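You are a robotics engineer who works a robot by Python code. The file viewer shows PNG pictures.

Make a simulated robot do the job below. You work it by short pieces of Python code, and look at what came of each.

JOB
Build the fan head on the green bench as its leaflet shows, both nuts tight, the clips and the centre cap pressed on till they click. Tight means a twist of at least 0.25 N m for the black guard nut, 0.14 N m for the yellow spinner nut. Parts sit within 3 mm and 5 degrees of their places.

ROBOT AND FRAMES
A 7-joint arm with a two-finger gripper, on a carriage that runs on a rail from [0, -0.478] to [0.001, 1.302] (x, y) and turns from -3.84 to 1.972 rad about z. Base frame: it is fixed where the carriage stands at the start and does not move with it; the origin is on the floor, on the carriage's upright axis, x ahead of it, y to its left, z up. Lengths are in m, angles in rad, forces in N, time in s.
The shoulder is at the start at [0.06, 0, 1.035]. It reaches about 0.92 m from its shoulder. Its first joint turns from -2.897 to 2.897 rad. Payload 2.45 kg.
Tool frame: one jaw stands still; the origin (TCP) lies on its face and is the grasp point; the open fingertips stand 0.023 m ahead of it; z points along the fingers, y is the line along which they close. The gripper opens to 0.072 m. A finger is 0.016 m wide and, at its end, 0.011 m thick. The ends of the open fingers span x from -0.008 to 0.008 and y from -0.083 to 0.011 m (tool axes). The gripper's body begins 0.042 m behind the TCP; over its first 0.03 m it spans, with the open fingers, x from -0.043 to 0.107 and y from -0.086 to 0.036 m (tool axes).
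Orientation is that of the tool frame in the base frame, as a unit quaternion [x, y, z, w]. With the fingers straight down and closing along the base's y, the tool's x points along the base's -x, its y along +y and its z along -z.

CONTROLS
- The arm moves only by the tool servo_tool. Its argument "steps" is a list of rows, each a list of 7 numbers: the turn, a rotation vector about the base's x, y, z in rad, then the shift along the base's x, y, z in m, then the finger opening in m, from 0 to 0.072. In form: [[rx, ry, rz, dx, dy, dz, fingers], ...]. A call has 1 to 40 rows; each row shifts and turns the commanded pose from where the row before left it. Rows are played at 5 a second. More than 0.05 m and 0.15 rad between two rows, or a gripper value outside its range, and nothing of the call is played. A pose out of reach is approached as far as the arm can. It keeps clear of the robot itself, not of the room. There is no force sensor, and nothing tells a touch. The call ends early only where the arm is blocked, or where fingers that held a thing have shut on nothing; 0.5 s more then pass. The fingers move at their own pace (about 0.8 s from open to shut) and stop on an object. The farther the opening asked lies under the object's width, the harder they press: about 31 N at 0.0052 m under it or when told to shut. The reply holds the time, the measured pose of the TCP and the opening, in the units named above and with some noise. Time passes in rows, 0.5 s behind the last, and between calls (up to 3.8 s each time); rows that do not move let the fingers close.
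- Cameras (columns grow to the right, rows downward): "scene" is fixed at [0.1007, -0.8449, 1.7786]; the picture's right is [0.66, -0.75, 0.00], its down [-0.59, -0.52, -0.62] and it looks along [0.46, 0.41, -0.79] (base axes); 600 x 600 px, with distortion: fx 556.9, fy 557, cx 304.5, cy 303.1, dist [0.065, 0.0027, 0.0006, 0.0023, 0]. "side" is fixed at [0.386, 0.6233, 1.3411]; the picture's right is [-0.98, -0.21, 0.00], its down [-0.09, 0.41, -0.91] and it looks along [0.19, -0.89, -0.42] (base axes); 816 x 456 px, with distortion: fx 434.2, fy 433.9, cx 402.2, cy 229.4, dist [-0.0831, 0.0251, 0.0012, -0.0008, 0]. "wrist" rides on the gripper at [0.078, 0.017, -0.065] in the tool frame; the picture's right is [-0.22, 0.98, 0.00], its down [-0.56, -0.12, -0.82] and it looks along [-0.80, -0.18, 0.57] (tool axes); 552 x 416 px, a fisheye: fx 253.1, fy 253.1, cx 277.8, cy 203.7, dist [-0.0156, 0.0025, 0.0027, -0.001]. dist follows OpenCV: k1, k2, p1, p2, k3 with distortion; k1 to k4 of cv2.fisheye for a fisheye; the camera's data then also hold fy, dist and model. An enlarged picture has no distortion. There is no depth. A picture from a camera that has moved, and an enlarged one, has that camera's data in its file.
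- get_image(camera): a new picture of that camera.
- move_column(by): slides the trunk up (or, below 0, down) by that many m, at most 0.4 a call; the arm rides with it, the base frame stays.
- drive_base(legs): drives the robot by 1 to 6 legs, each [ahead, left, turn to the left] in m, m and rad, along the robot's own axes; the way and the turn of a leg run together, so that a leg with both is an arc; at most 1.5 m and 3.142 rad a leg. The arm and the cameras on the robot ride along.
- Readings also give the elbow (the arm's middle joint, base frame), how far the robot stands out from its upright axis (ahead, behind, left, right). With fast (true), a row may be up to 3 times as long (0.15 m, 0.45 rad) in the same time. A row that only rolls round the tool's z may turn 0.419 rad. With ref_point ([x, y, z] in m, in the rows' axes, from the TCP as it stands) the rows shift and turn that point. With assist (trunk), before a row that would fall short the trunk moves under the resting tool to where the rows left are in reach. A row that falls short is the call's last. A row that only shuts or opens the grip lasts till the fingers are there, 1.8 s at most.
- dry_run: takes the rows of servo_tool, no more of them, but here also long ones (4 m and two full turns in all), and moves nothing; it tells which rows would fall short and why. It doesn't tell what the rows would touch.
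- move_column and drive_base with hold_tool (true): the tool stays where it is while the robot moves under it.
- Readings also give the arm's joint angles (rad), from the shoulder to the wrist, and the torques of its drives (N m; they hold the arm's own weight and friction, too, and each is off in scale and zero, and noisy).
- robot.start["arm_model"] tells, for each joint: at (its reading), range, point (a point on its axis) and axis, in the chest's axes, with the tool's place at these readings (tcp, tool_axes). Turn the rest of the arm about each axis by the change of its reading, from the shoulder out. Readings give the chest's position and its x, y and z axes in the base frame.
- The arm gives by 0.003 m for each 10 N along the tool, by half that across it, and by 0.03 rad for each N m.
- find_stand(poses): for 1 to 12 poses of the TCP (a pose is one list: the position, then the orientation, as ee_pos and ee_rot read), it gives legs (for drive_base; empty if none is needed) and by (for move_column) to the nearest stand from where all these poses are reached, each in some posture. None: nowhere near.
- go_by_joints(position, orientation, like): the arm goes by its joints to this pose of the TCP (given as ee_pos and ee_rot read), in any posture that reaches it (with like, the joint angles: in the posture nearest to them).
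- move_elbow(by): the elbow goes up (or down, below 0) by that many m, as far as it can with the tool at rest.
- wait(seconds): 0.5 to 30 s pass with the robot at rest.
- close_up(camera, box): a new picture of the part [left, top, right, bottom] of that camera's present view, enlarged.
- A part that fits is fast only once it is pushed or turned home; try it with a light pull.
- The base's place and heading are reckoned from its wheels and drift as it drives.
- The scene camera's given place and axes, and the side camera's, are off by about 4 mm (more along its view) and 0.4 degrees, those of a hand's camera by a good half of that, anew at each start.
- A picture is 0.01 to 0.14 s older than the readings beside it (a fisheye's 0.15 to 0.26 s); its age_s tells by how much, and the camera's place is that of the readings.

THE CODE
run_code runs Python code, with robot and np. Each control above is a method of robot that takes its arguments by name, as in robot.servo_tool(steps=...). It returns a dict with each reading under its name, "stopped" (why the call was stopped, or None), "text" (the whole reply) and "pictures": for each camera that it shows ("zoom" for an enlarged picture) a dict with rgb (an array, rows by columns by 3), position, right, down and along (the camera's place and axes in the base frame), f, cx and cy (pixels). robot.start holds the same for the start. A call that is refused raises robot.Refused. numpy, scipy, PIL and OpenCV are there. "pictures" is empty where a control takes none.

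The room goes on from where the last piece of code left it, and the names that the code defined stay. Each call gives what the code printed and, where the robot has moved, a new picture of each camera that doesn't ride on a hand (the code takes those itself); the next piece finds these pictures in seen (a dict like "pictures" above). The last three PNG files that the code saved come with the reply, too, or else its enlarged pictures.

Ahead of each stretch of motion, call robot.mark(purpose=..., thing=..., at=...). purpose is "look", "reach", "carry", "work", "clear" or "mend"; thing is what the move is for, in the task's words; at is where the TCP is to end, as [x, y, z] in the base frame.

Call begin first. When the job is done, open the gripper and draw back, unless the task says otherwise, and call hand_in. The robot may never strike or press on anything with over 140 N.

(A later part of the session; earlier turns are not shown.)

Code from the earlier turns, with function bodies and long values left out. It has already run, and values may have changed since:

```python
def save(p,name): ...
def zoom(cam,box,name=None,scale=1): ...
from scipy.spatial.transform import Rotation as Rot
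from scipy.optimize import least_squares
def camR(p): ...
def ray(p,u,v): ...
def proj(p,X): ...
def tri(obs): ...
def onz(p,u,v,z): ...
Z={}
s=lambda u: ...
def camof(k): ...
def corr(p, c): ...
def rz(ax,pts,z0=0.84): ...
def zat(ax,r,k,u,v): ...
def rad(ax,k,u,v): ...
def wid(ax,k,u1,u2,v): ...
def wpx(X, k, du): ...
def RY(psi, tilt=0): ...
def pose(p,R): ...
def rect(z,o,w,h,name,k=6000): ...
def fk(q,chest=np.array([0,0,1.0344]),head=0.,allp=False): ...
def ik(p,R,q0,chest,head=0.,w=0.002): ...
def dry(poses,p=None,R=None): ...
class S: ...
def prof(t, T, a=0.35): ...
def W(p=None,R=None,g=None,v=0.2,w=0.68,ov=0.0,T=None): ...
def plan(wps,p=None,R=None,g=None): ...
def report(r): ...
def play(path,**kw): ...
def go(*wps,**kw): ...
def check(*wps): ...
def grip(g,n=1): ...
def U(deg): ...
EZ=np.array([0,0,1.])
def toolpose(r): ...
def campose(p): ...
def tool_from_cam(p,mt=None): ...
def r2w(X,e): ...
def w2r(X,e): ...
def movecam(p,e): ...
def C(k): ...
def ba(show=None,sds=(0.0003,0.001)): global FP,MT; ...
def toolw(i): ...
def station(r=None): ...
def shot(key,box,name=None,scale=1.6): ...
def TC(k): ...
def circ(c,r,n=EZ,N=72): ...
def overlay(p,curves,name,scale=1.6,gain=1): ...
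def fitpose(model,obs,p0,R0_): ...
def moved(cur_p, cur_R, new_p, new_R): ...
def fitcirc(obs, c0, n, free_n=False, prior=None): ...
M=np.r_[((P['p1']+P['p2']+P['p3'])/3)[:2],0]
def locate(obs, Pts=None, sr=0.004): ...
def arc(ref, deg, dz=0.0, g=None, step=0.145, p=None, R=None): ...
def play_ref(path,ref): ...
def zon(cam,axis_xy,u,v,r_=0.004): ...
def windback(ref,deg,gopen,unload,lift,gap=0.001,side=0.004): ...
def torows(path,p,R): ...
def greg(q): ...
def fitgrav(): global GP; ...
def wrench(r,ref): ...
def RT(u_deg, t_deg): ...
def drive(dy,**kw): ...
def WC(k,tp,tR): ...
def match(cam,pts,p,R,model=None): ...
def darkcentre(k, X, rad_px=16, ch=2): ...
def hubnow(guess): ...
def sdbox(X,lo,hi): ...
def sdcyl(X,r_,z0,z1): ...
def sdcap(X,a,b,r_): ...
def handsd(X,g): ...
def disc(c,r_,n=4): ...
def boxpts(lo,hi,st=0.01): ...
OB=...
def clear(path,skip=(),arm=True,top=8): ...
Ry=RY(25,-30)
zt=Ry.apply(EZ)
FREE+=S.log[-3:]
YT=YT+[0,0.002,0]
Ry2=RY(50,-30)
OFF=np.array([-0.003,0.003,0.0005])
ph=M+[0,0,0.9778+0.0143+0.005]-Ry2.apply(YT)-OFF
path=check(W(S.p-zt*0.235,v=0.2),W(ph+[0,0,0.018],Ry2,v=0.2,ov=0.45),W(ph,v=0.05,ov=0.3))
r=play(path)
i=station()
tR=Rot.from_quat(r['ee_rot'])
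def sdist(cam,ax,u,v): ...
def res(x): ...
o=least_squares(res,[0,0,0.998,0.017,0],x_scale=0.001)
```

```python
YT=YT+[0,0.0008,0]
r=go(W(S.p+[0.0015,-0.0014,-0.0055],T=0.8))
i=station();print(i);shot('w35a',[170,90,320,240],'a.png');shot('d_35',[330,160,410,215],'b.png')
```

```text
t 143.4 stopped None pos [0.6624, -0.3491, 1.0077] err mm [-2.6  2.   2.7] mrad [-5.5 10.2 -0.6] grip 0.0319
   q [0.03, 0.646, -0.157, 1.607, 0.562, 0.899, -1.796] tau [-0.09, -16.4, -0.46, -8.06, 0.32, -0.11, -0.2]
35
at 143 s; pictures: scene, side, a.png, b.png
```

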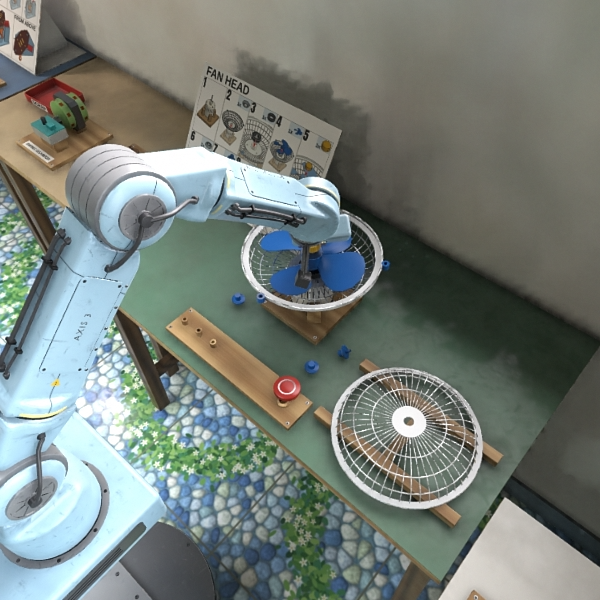

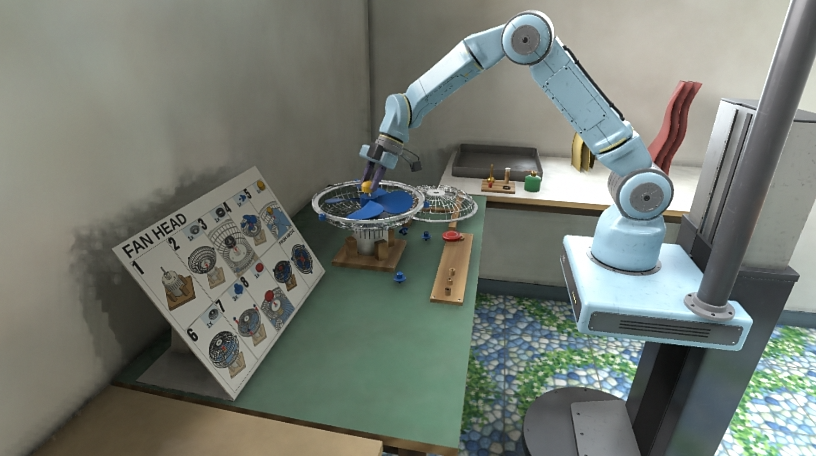

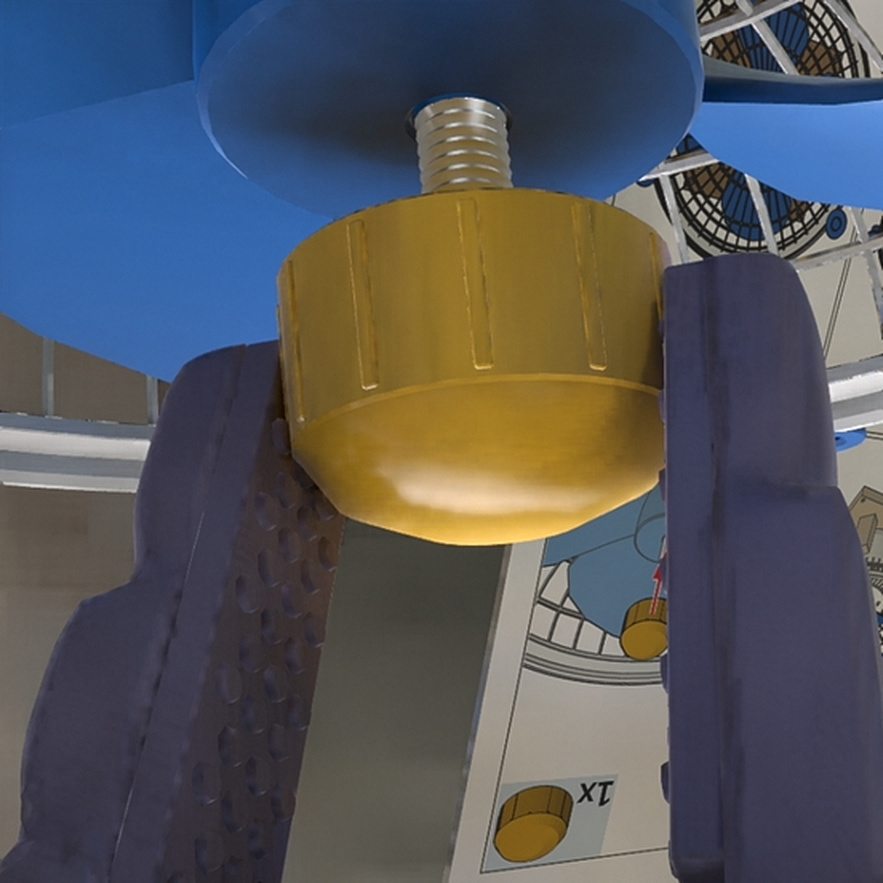

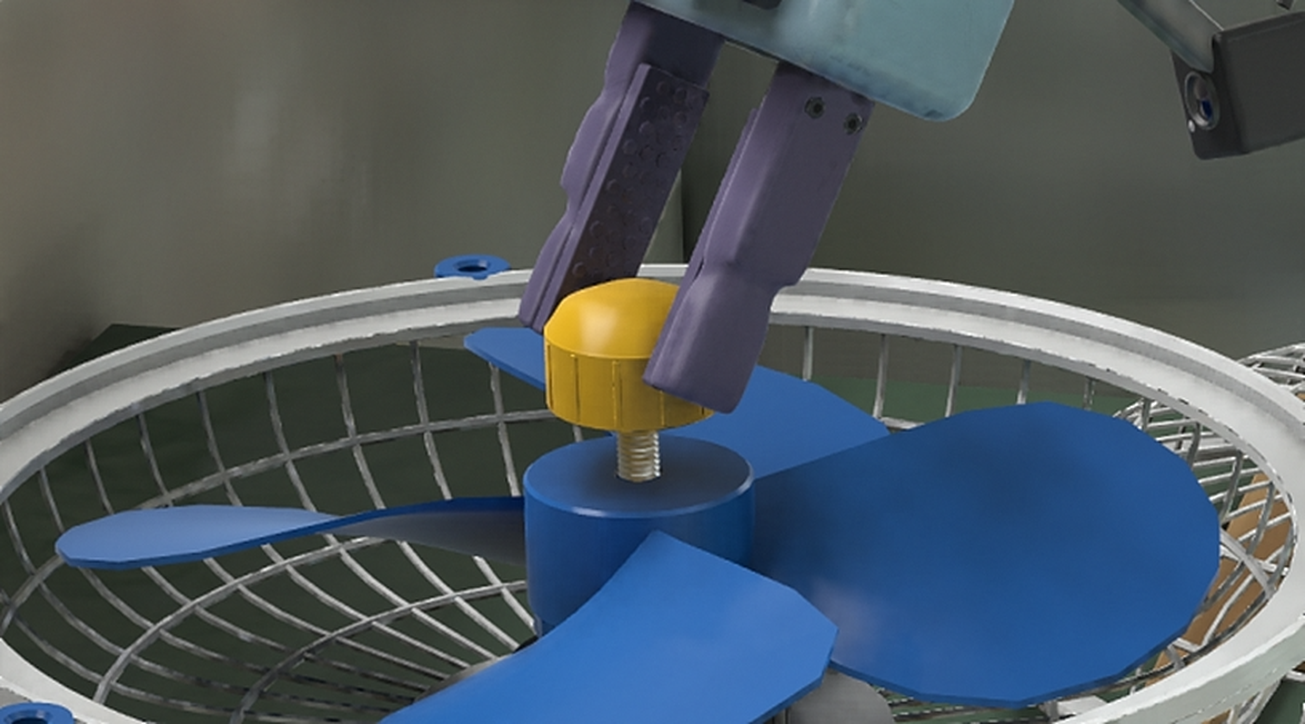

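```python
t0=np.array(r['joint torques']);ZN=S.p[2]-0.9787
for dz in [0.004,0.005,0.0035,0.003]:
    r=go(W(S.p-[0,0,dz],T=0.5));dt=np.array(r['joint torques'])-t0;print('underside',S.p[2]-ZN,'dtau',dt)
    if dt[1]>1.5: break
i=station();print(i);shot('w36a',[170,90,320,240],'a.png');shot('d_36',[330,160,410,215],'b.png')
```

```text
t 144.3 stopped None pos [0.664, -0.3489, 1.0015] err mm [-1.   2.2  0.5] mrad [-4.5 12.8  0.1] grip 0.0319
   q [0.031, 0.653, -0.152, 1.611, 0.572, 0.888, -1.803] tau [0.54, -16.48, -0.39, -8.11, 0.29, -0.19, -0.19]
underside 0.9747 dtau [ 0.63 -0.08  0.07 -0.05 -0.03 -0.08  0.01]
t 145.1 stopped None pos [0.6617, -0.3486, 0.9984] err mm [-3.3  2.5  2.4] mrad [-4.2 10.8  1.6] grip 0.0319
   q [0.035, 0.658, -0.147, 1.618, 0.581, 0.876, -1.808] tau [0.26, -15.69, -0.81, -7.89, 0.21, -0.5, -0.17]
underside 0.9697 dtau [ 0.35  0.71 -0.35  0.17 -0.11 -0.39  0.03]
t 146.0 stopped None pos [0.6617, -0.3486, 0.9984] err mm [-3.3  2.5  5.9] mrad [-4.1  6.   1.5] grip 0.0319
   q [0.037, 0.658, -0.145, 1.618, 0.585, 0.873, -1.81] tau [1.28, -13.0, -0.57, -4.39, -0.29, -0.6, -0.19]
underside 0.9662000000000001 dtau [ 1.37  3.4  -0.11  3.67 -0.61 -0.49  0.01]
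36
at 146 s; pictures: scene, side, a.png, b.png
```

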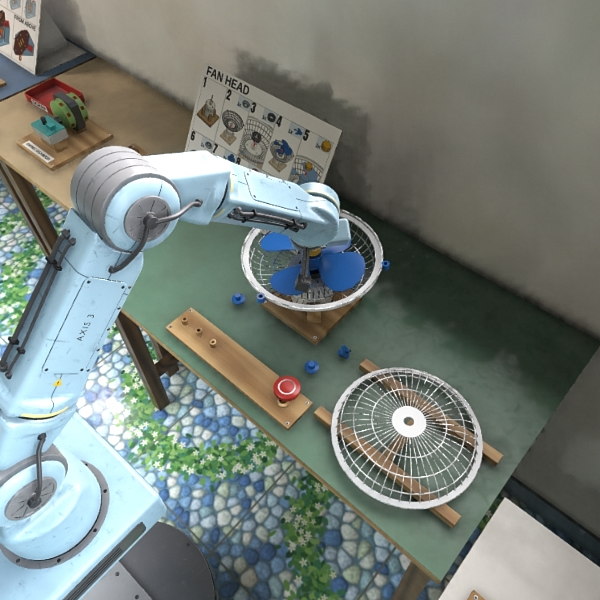

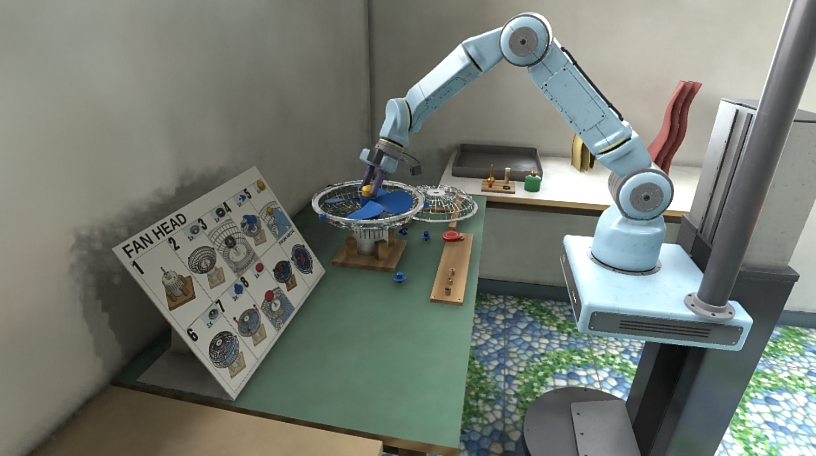

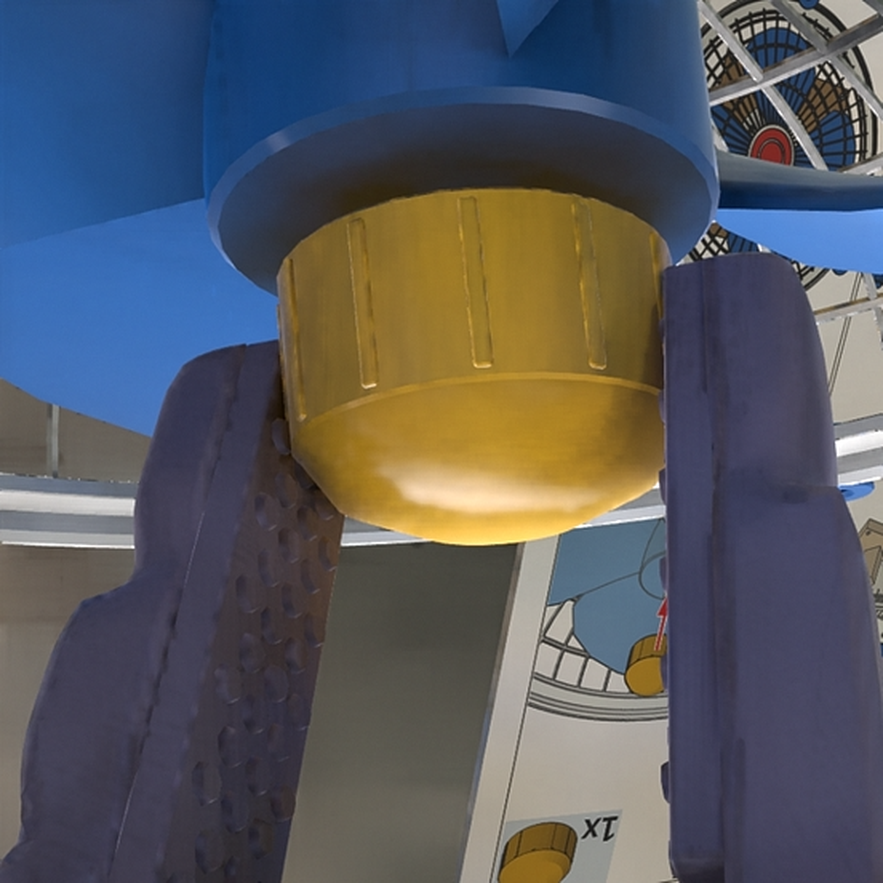

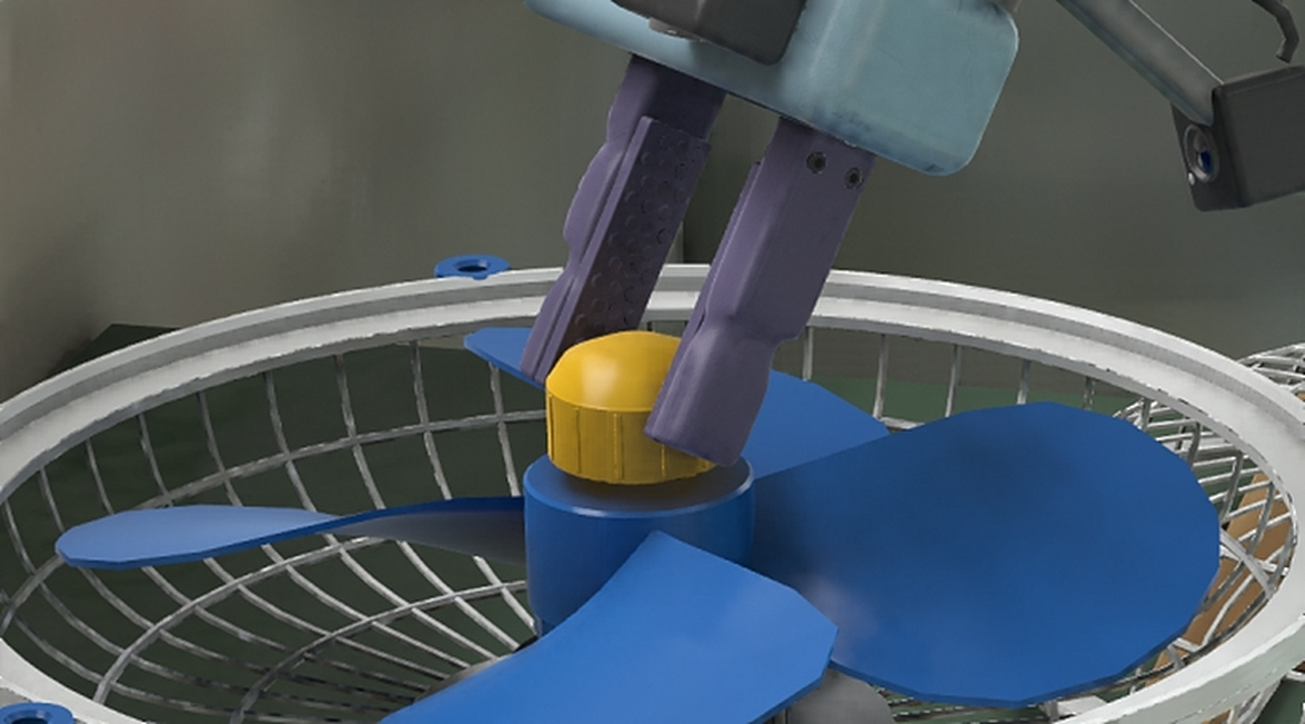

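```python
def ytop(k):
    im=Z[k]['rgb'].astype(float);y=im[:,:,0]-im[:,:,2];u=int(s(636));col=y[150:330,u-5:u+6].mean(1);j=np.argmax(col>50)
    v=150+j-(col[j]-50)/(col[j]-col[j-1]);o,d=ray(C(k),u,v);t=((M-o)[:2]@d[:2])/(d[:2]@d[:2]);return (o+t*d)[2]
print(ytop('d_35'),ytop('d_36'))
path=arc(YT,-150,0.0005)
print(robot.dry_run(steps=torows(path,S.p,S.R))['text']);clear(path,top=5)
robot.mark(purpose='work',thing='yellow spinner nut',at=path[-1][0].tolist())
r=play(path)
i=station();print(i);shot('w37a',[170,90,320,240],'a.png');shot('d_37',[330,160,410,215],'b.png');print(ytop('d_37'))
```

```text
1.0028350279315768 0.9924803875950735
every row is in reach
clearances mm: [(('blade', 'M'), -2, 0), (('blade', 'F'), 4, 1), (('blade', 'cam'), 28, 7), (('sock', 'cam'), 32, 4), (('rim', 'cam'), 32, 0)] q end [-0.59  1.31 -1.43  1.05  0.23  1.75  0.8 ]
t 150.5 stopped None pos [0.6984, -0.3475, 0.9971] err mm [-1.   2.8  4.1] mrad [3.7 0.6 2.7] grip 0.0319
   q [-0.602, 1.299, -1.424, 1.061, 0.218, 1.745, 0.803] tau [0.32, -17.5, -5.91, -1.29, -0.12, -0.39, -0.08]
37
0.9919352818087586
at 150 s; pictures: scene, side, a.png, b.png
```

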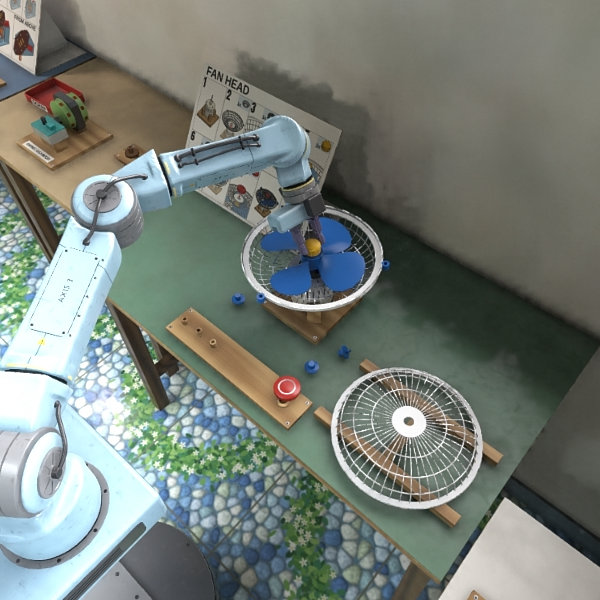

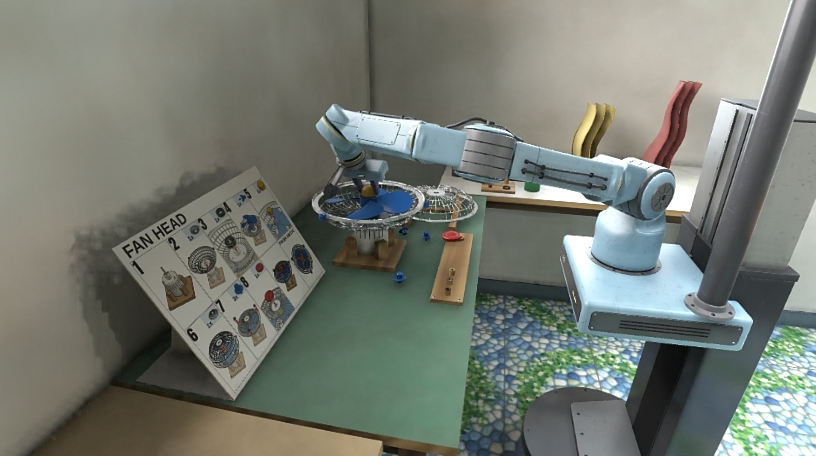

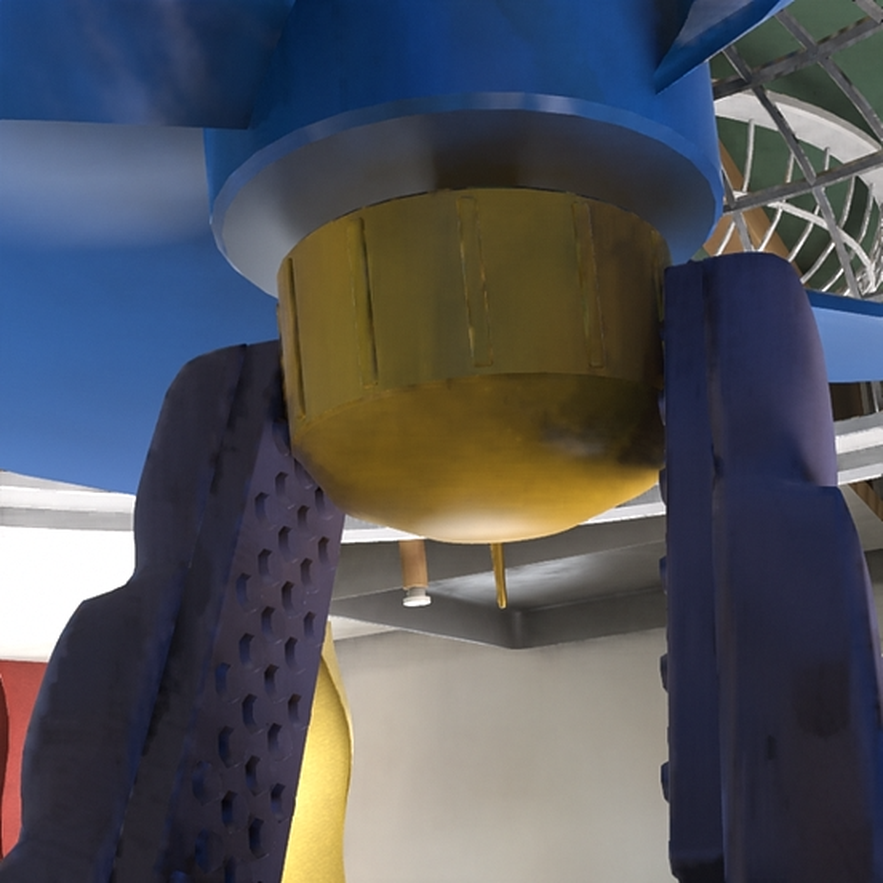

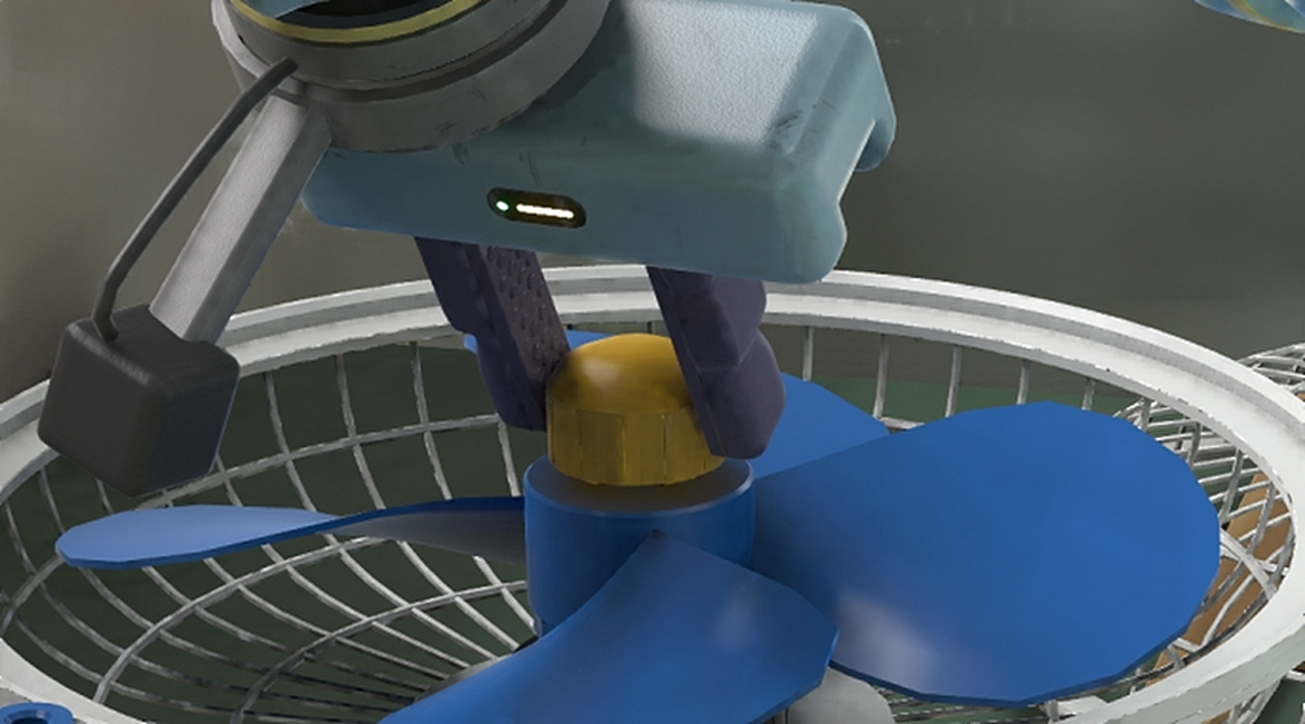

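```python
YV=np.array([0,-0.016,0.015]);cY=np.array([0.6805,-0.354,0.9819-0.0008]);y=np.array([0,1.,0]);go_=0.044
def rollrows(p,R,deg,g):
    A=abs(np.radians(deg));n=int(np.ceil((A-0.8)/0.41));a=0;out=[]
    for st_ in [0.12,0.28]+[(A-0.8)/n]*n+[0.28,0.12]:
        a+=st_*np.sign(deg);out.append((p,Rot.from_rotvec([0,0,a])*R,g))
    return out
p0_=S.p+[0,0,0.002];Re=RY(140);pe=cY-Re.apply(YV)+Re.apply(y)*0.004;up=pe+[0,0,0.035]
path=[(p0_,S.R,0.0),(p0_,S.R,go_)]+plan([W(p0_+S.R.apply(y)*0.004,T=0.4),W(p0_+S.R.apply(y)*0.004+[0,0,0.036],v=0.12,ov=0.25),W(up,RY(-70),ov=0.2,w=0.73)],p0_,S.R,go_)
path+=rollrows(path[-1][0],path[-1][1],210,go_);path+=plan([W(pe,v=0.08)],up,Re,go_)
print(len(path),robot.dry_run(steps=torows(path,S.p,S.R))['text']);clear(path,top=4)
r=play(path)
i=station();print(i);shot('w38a',[170,90,320,240]);shot('d_38',[330,160,410,215],'b.png');print(ytop('d_38'))
overlay(TC('w38a'),[circ(YV-[0,0.004,0],0.0168),circ(YV+[0,-0.004,0.0183],0.022)],'a.png')
```

```text
29 every row is in reach
clearances mm: [(('blade', 'M'), 0, 0), (('blade', 'F'), 7, 0), (('blade', 'cam'), 31, 0), (('rim', 'cam'), 34, 2)] q end [-0.03  0.76 -0.12  1.33 -0.25  1.25 -2.88]
t 156.6 stopped None pos [0.6652, -0.3674, 0.9954] err mm [-2.4  1.9 -0.7] mrad [-8.4 -5.5  0.2] grip 0.0438
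   q [-0.003, 0.75, -0.066, 1.344, -0.297, 1.227, -2.84] tau [0.3, -17.82, 0.04, -8.72, 0.1, -0.27, -0.07]
38
0.9918972293648718
at 157 s; pictures: scene, side, b.png, a.png
```

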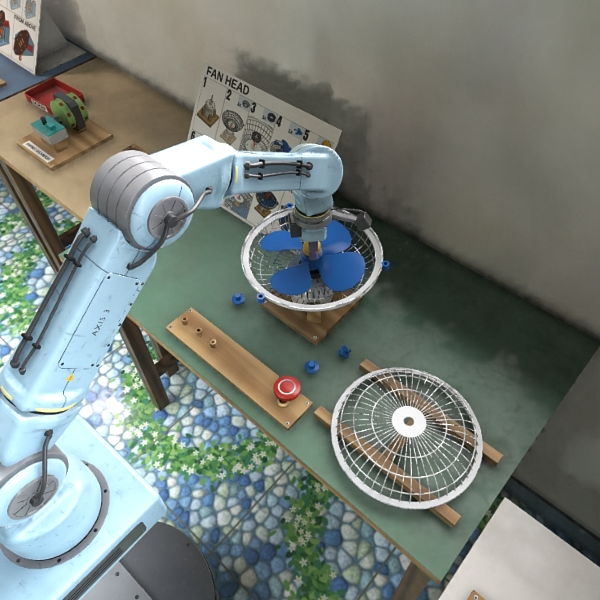

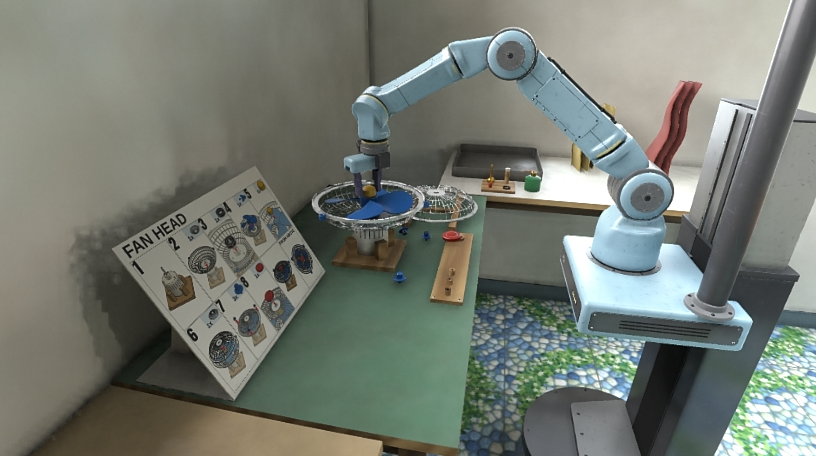

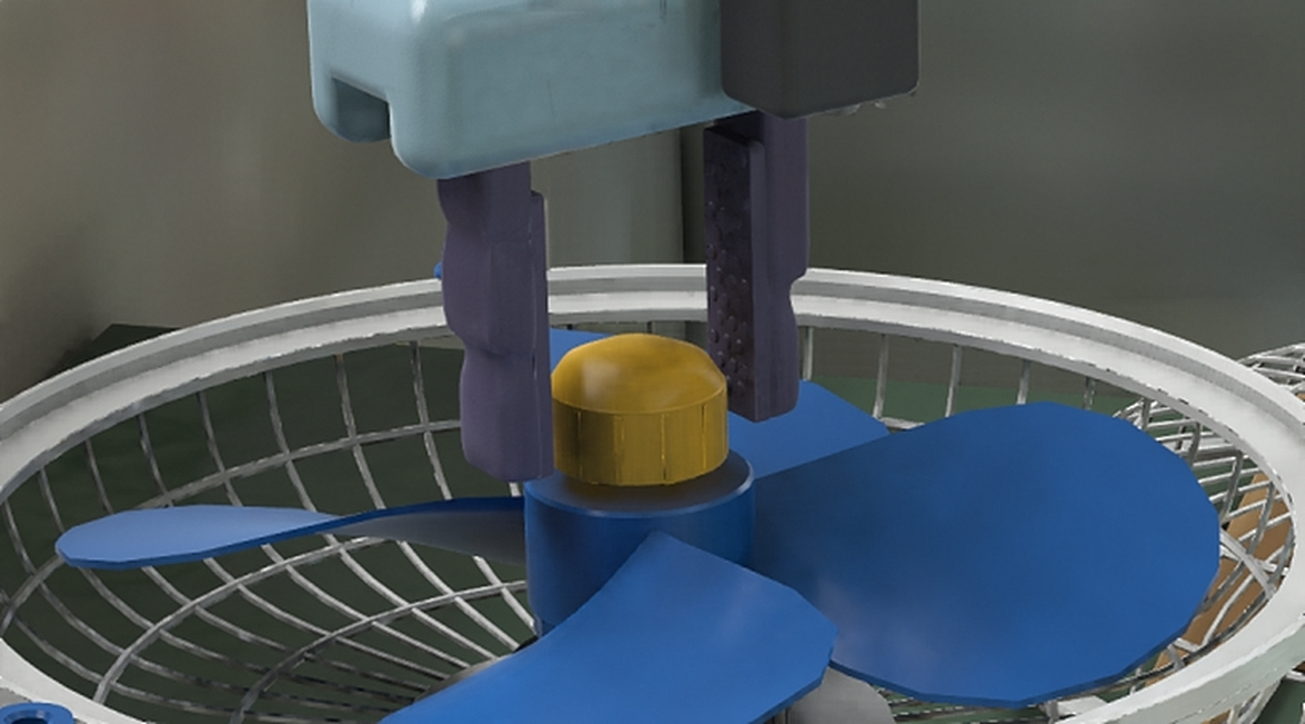

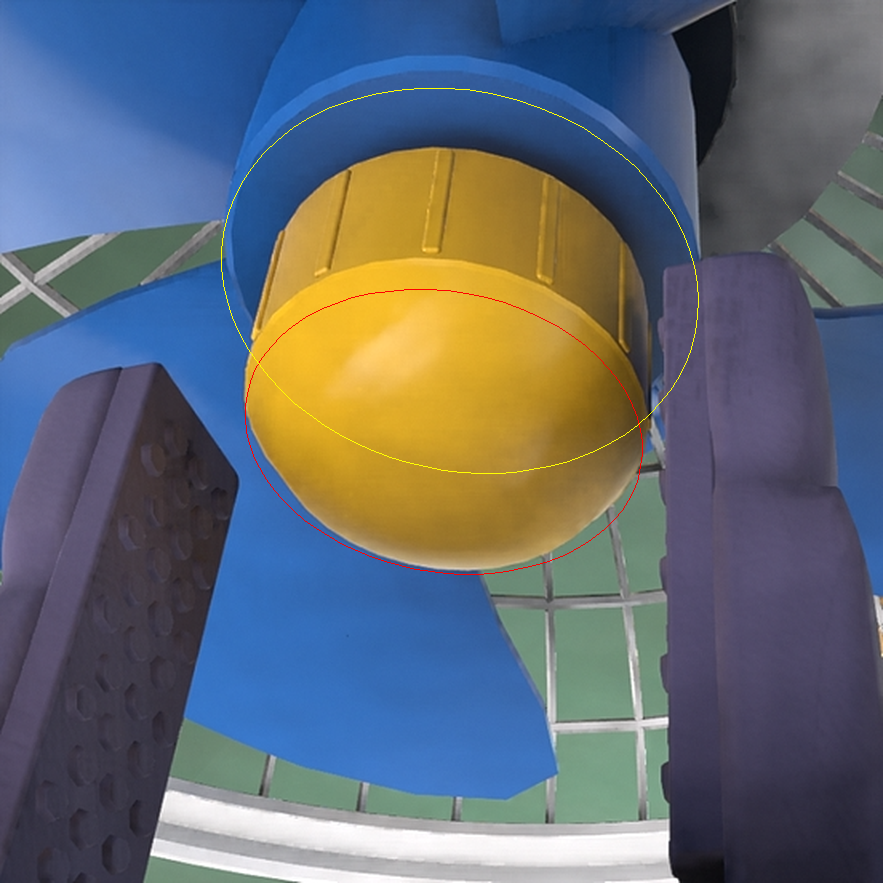

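```python
FREE.append(S.last);fitgrav()
cY=cY+[0.0014,-0.0014,0.0005]
p1_=cY-S.R.apply(YV)
r=play([(p1_+S.R.apply(y)*0.001,S.R,0.04),(p1_,S.R,0.038),(p1_,S.R,0.0)]);print(np.round(wrench(r,YV),2))
for a in [-180,-175]:
    r=play(arc(YV,a,0.0015*a/360));print(np.round(wrench(r,YV),2))
    if r['stopped'] or abs(r['joint torques'][6]+0.06)>0.3: break
i=station();print(i);shot('w39a',[170,90,320,240],'a.png');shot('d_39',[330,160,410,215],'b.png');print(ytop('d_39'))
```

```text
[ 3.9476 -1.1205  2.6991  0.125  -0.0016 -0.0213 -0.0047 -0.4794 -0.4098  1.3559  0.0892 -1.0559 -0.0436 -0.1079 -0.0611] rms [0.3994 0.6137 0.155  0.4479 0.0424 0.0709 0.043 ]
t 157.7 stopped None pos [0.6696, -0.3648, 0.9968] err mm [-2.   2.9  0.2] mrad [-8.4 -5.5  0.2] grip 0.032
   q [-0.007, 0.759, -0.065, 1.323, -0.3, 1.241, -2.84] tau [0.3, -18.42, -0.46, -8.89, -0.01, -0.34, -0.03]
[ 5.26 -0.93  0.12  0.07  0.83  0.04]
t 162.8 stopped None pos [0.6909, -0.3407, 0.997] err mm [-1.3  2.4  1.2] mrad [ 7.7  3.6 -2.3] grip 0.032
   q [-0.41, 0.969, -0.871, 1.203, 0.279, 1.525, -0.169] tau [0.91, -19.82, -6.7, -6.63, -0.45, -0.09, -0.04]
[ 0.29 -2.13  2.6   0.33  0.24 -0.05]
t 168.3 stopped None pos [0.6699, -0.366, 0.9961] err mm [-2.8  2.5  1. ] mrad [-7.5 -3.9  1.5] grip 0.032
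   q [-0.562, 1.351, -1.656, 1.319, 0.66, 2.098, 2.265] tau [-0.16, -22.16, -11.13, -2.29, 0.3, -0.11, -0.12]
[-1.89 -0.57  6.75 -0.04 -0.62  0.05]
39
0.9904147632281324
at 168 s; pictures: scene, side, a.png, b.png
```

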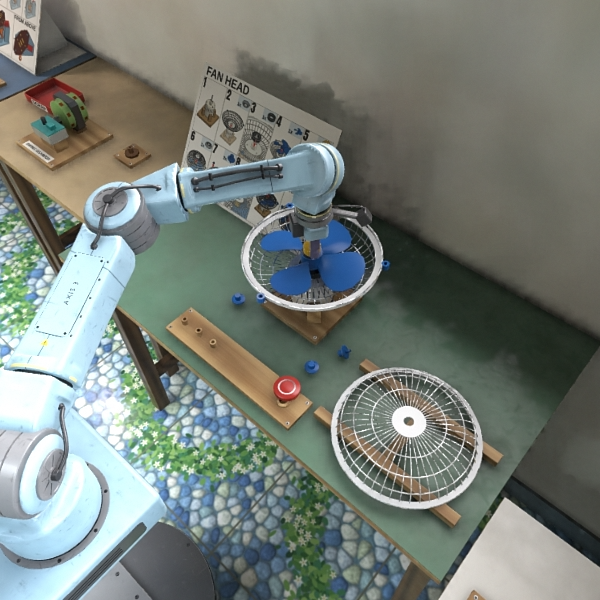

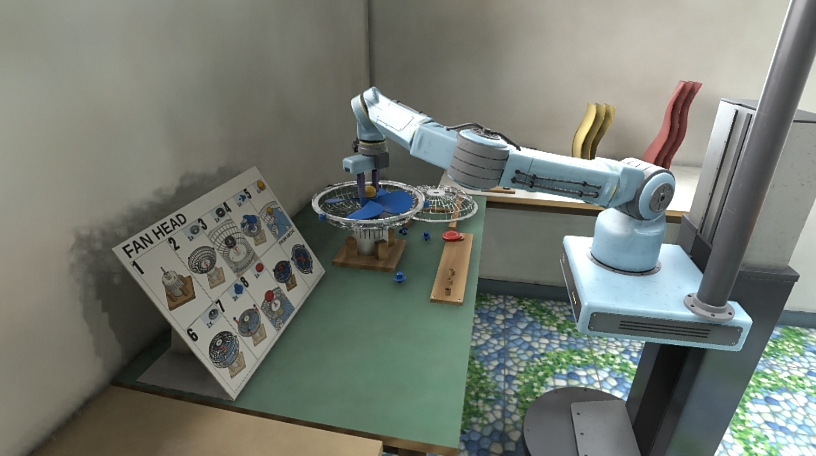

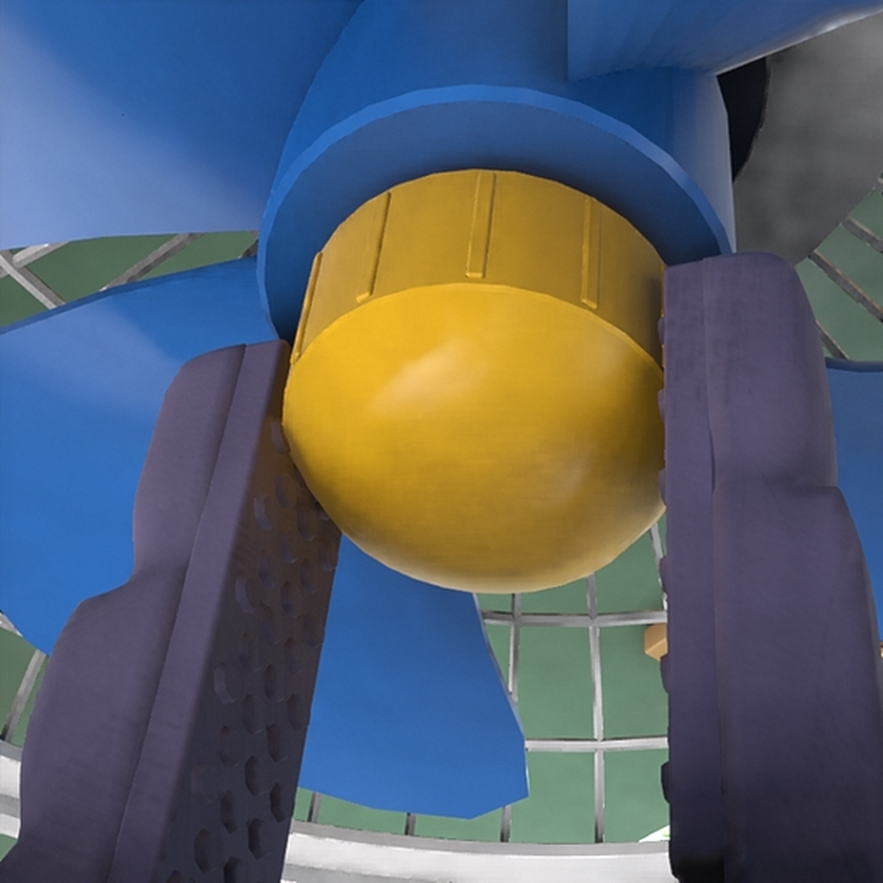

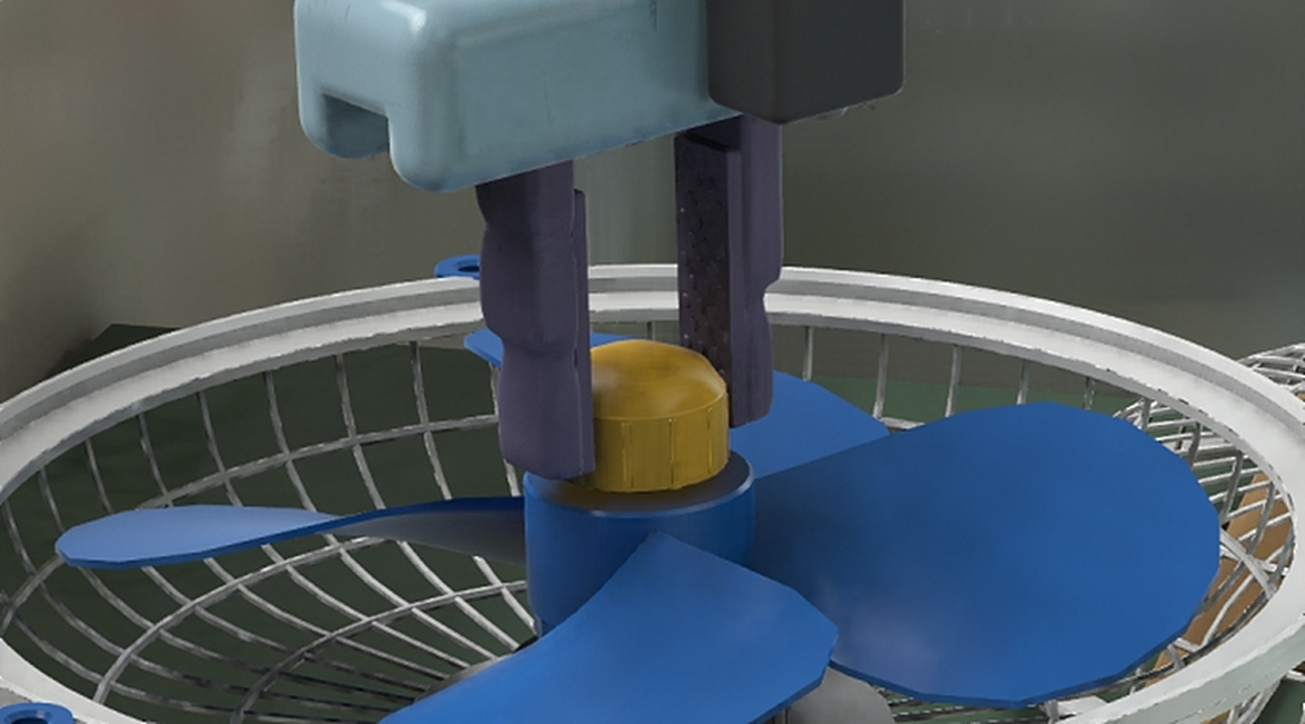

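```python
r=windback(YV,355,0.044,-0.0005,0.03,gap=0.0)
r=grip(0.0);print(np.round(wrench(r,YV),2))
path=arc(YV,-320,-0.0015*320/360-0.0005);clear(path,top=5)
for a in [-170,-150]:
    r=play(arc(YV,a,0.0015*a/360-0.0002));print(np.round(wrench(r,YV),2),r['elbow'])
    if r['stopped'] or abs(r['joint torques'][6]+0.06)>0.3: break
i=station();print(i);shot('w40a',[170,90,320,240],'a.png');shot('d_40',[330,160,410,215],'b.png');print(ytop('d_40'))
```

```text
27 rows
t 174.2 stopped None pos [0.6692, -0.3665, 0.9993] err mm [-2.4  1.2  4.7] mrad [-12.1  -4.1  -4.2] grip 0.0439
   q [0.033, 0.759, 0.003, 1.318, -0.361, 1.248, -2.8] tau [-2.4, -18.04, 0.7, -9.51, 0.24, -0.34, 0.01]
t 175.0 stopped None pos [0.6695, -0.3661, 0.9993] err mm [-2.1  1.6  4.7] mrad [-8.4 -5.5  4.7] grip 0.0322
   q [0.035, 0.759, 0.007, 1.318, -0.361, 1.244, -2.806] tau [-1.28, -18.36, 0.89, -8.79, 0.41, -0.5, -0.03]
[ 4.23  1.23 -0.9   0.13  0.24  0.01]
clearances mm: [(('blade', 'M'), -2, 14), (('blade', 'F'), 6, 40), (('blade', 'body'), 57, 40), (('blade', 'box'), 64, 40), (('rim', 'F'), 76, 40)] q end [-0.52  1.24 -1.45  1.26  0.61  1.9   1.82]
t 180.5 stopped None pos [0.6873, -0.3394, 0.9984] err mm [-2.6  2.1  4.7] mrad [13.1  2.7  3.6] grip 0.0322
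   q [-0.379, 0.929, -0.773, 1.215, 0.216, 1.477, -0.288] tau [1.46, -16.54, -4.57, -6.76, -0.4, -0.71, -0.09]
[ 5.78 -2.11 -3.69  0.04  0.65 -0.05] [0.3844, -0.247, 1.2569]
t 185.0 stopped None pos [0.6801, -0.3687, 0.9983] err mm [-1.8  2.7  5.4] mrad [ -2. -12.   4.] grip 0.0322
   q [-0.532, 1.234, -1.463, 1.271, 0.614, 1.895, 1.82] tau [1.18, -17.07, -8.14, -0.95, -0.69, -0.34, -0.08]
[-9.24 -2.31 -3.34 -0.07 -1.31 -0.12] [0.41, -0.1847, 1.166]
40
0.9623650965997474
at 185 s; pictures: scene, side, a.png, b.png
```

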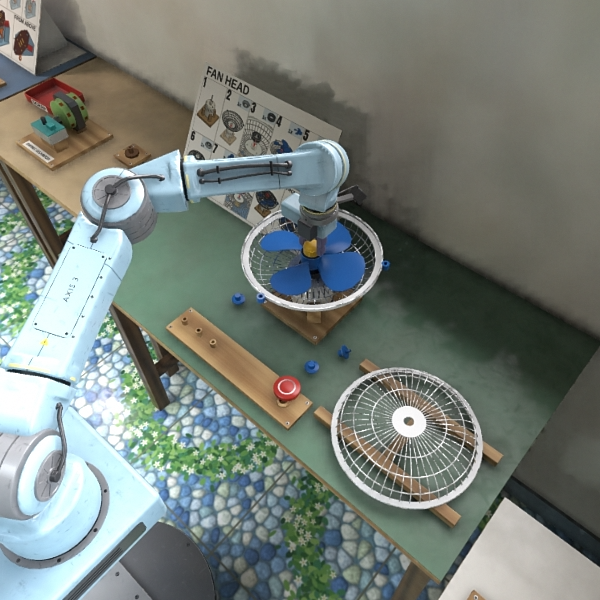

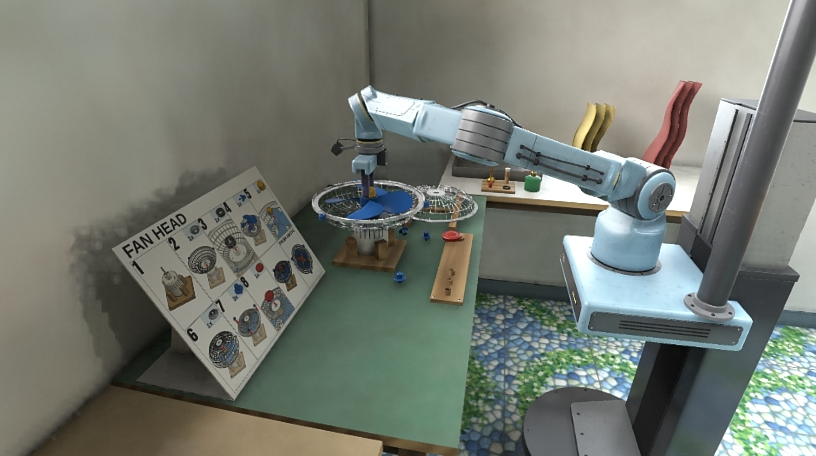

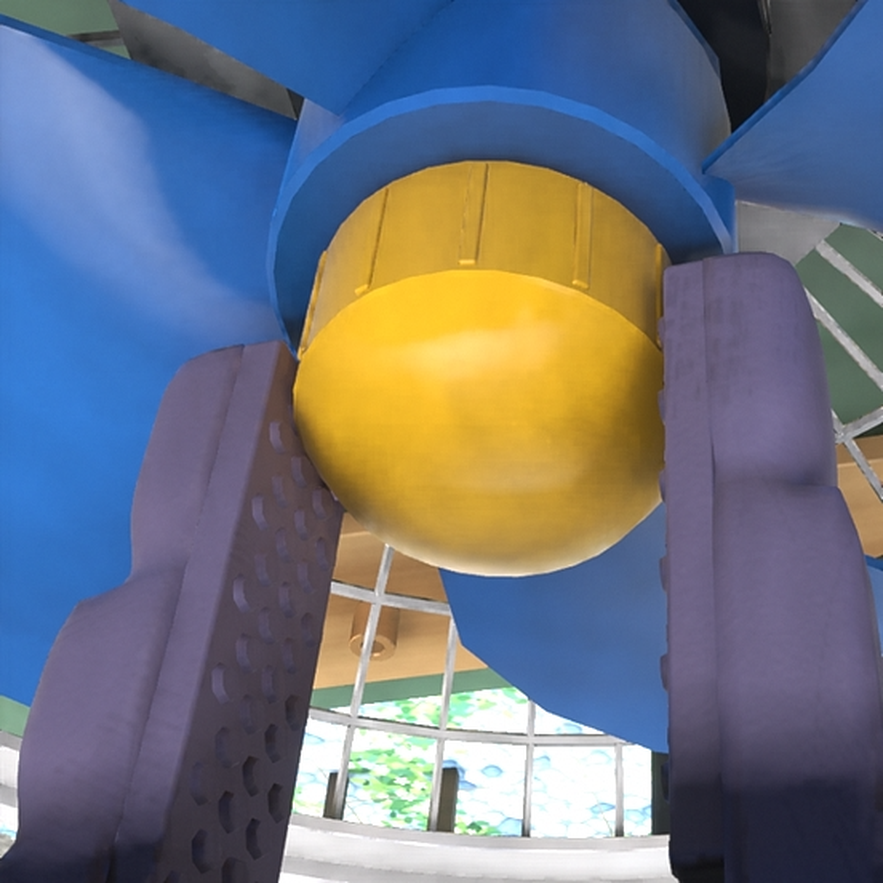

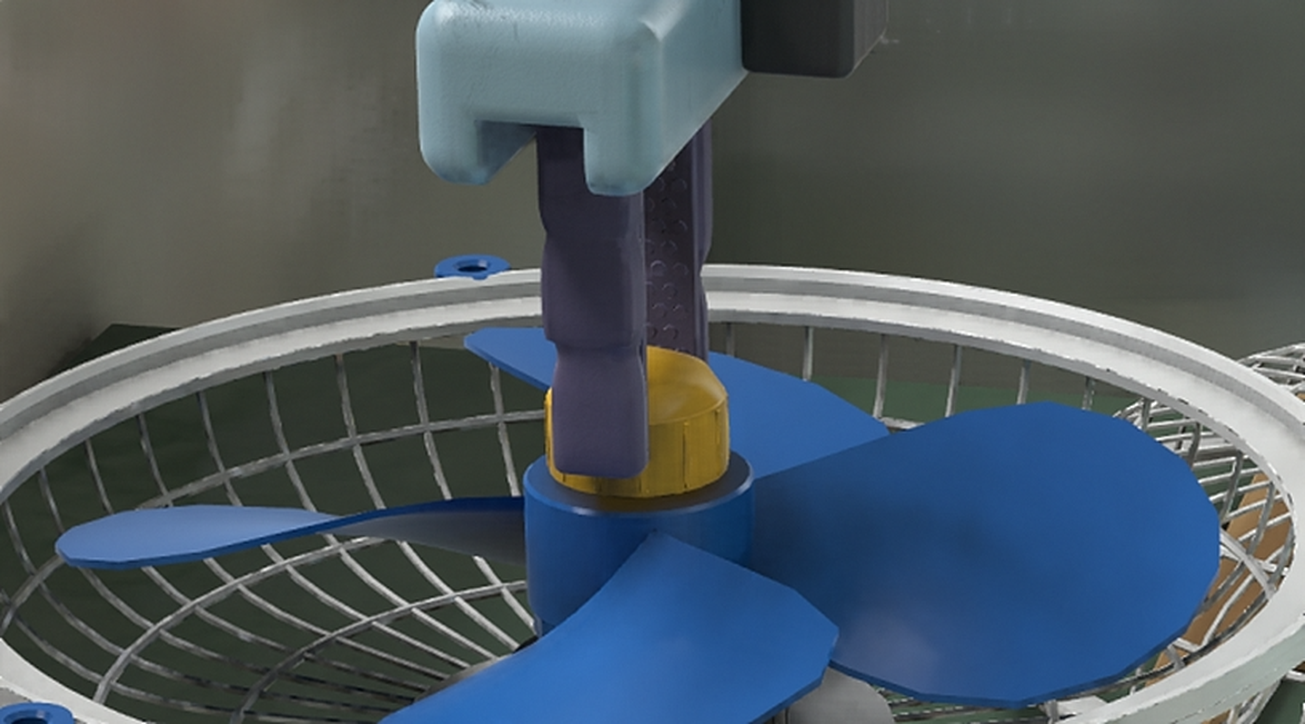

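```python
r=windback(YV,320,0.044,-0.0005,0.03,gap=0.0005)
r=grip(0.0);print(np.round(wrench(r,YV),2))
i=station();shot('w41a',[170,90,320,240],'c.png')
tot=0
for a in [-215,-30,-15,-10,-10,-10,-10,-10,-10]:
    r=play(arc(YV,a,0.0015*a/360));tot+=a;w_=wrench(r,YV);print('   ',tot,np.round(w_,2))
    if r['stopped'] or r['joint torques'][6]+0.06>0.2: break
i=station();print(i);shot('w42a',[170,90,320,240],'a.png');shot('d_42',[330,160,410,215],'b.png');print(ytop('d_42'))
```

```text
25 rows
t 190.5 stopped None pos [0.6685, -0.3679, 0.9962] err mm [-2.8  0.1  3.8] mrad [-10.9  -6.7   2.1] grip 0.0444
   q [0.047, 0.754, 0.026, 1.332, -0.375, 1.236, -2.793] tau [-0.59, -18.22, 0.4, -8.21, 0.07, -0.28, -0.02]
t 191.3 stopped None pos [0.669, -0.3644, 0.9975] err mm [-2.3  3.6  5.1] mrad [-10.9  -6.7   4.7] grip 0.0325
   q [0.047, 0.756, 0.028, 1.328, -0.374, 1.234, -2.791] tau [2.36, -18.11, -0.88, -6.94, -0.36, 0.31, -0.07]
[-1.62 -3.55 -0.38  0.25  0.44  0.03]
t 197.2 stopped None pos [0.6963, -0.3498, 0.9959] err mm [-0.7  1.8  4.4] mrad [ 7.6 -3.3  6.4] grip 0.0325
   q [-0.419, 1.009, -0.955, 1.182, 0.34, 1.571, 0.37] tau [0.37, -19.19, -6.64, -4.01, -0.86, 0.53, -0.07]
    -215 [-9.35 -1.31  0.99  0.17 -0.58  0.02]
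t 198.6 stopped None pos [0.6952, -0.3585, 0.9966] err mm [-1.8  1.4  5.2] mrad [ 7.7 -6.7 15.2] grip 0.0325
   q [-0.447, 1.058, -1.079, 1.187, 0.419, 1.634, 0.796] tau [-0.38, -18.26, -6.49, -5.21, -0.15, 0.61, 0.18]
    -245 [-0.01  0.22  0.77  0.23  0.57 -0.24]
42
0.9883306906135549
at 199 s; pictures: scene, side, c.png, a.png, b.png
```

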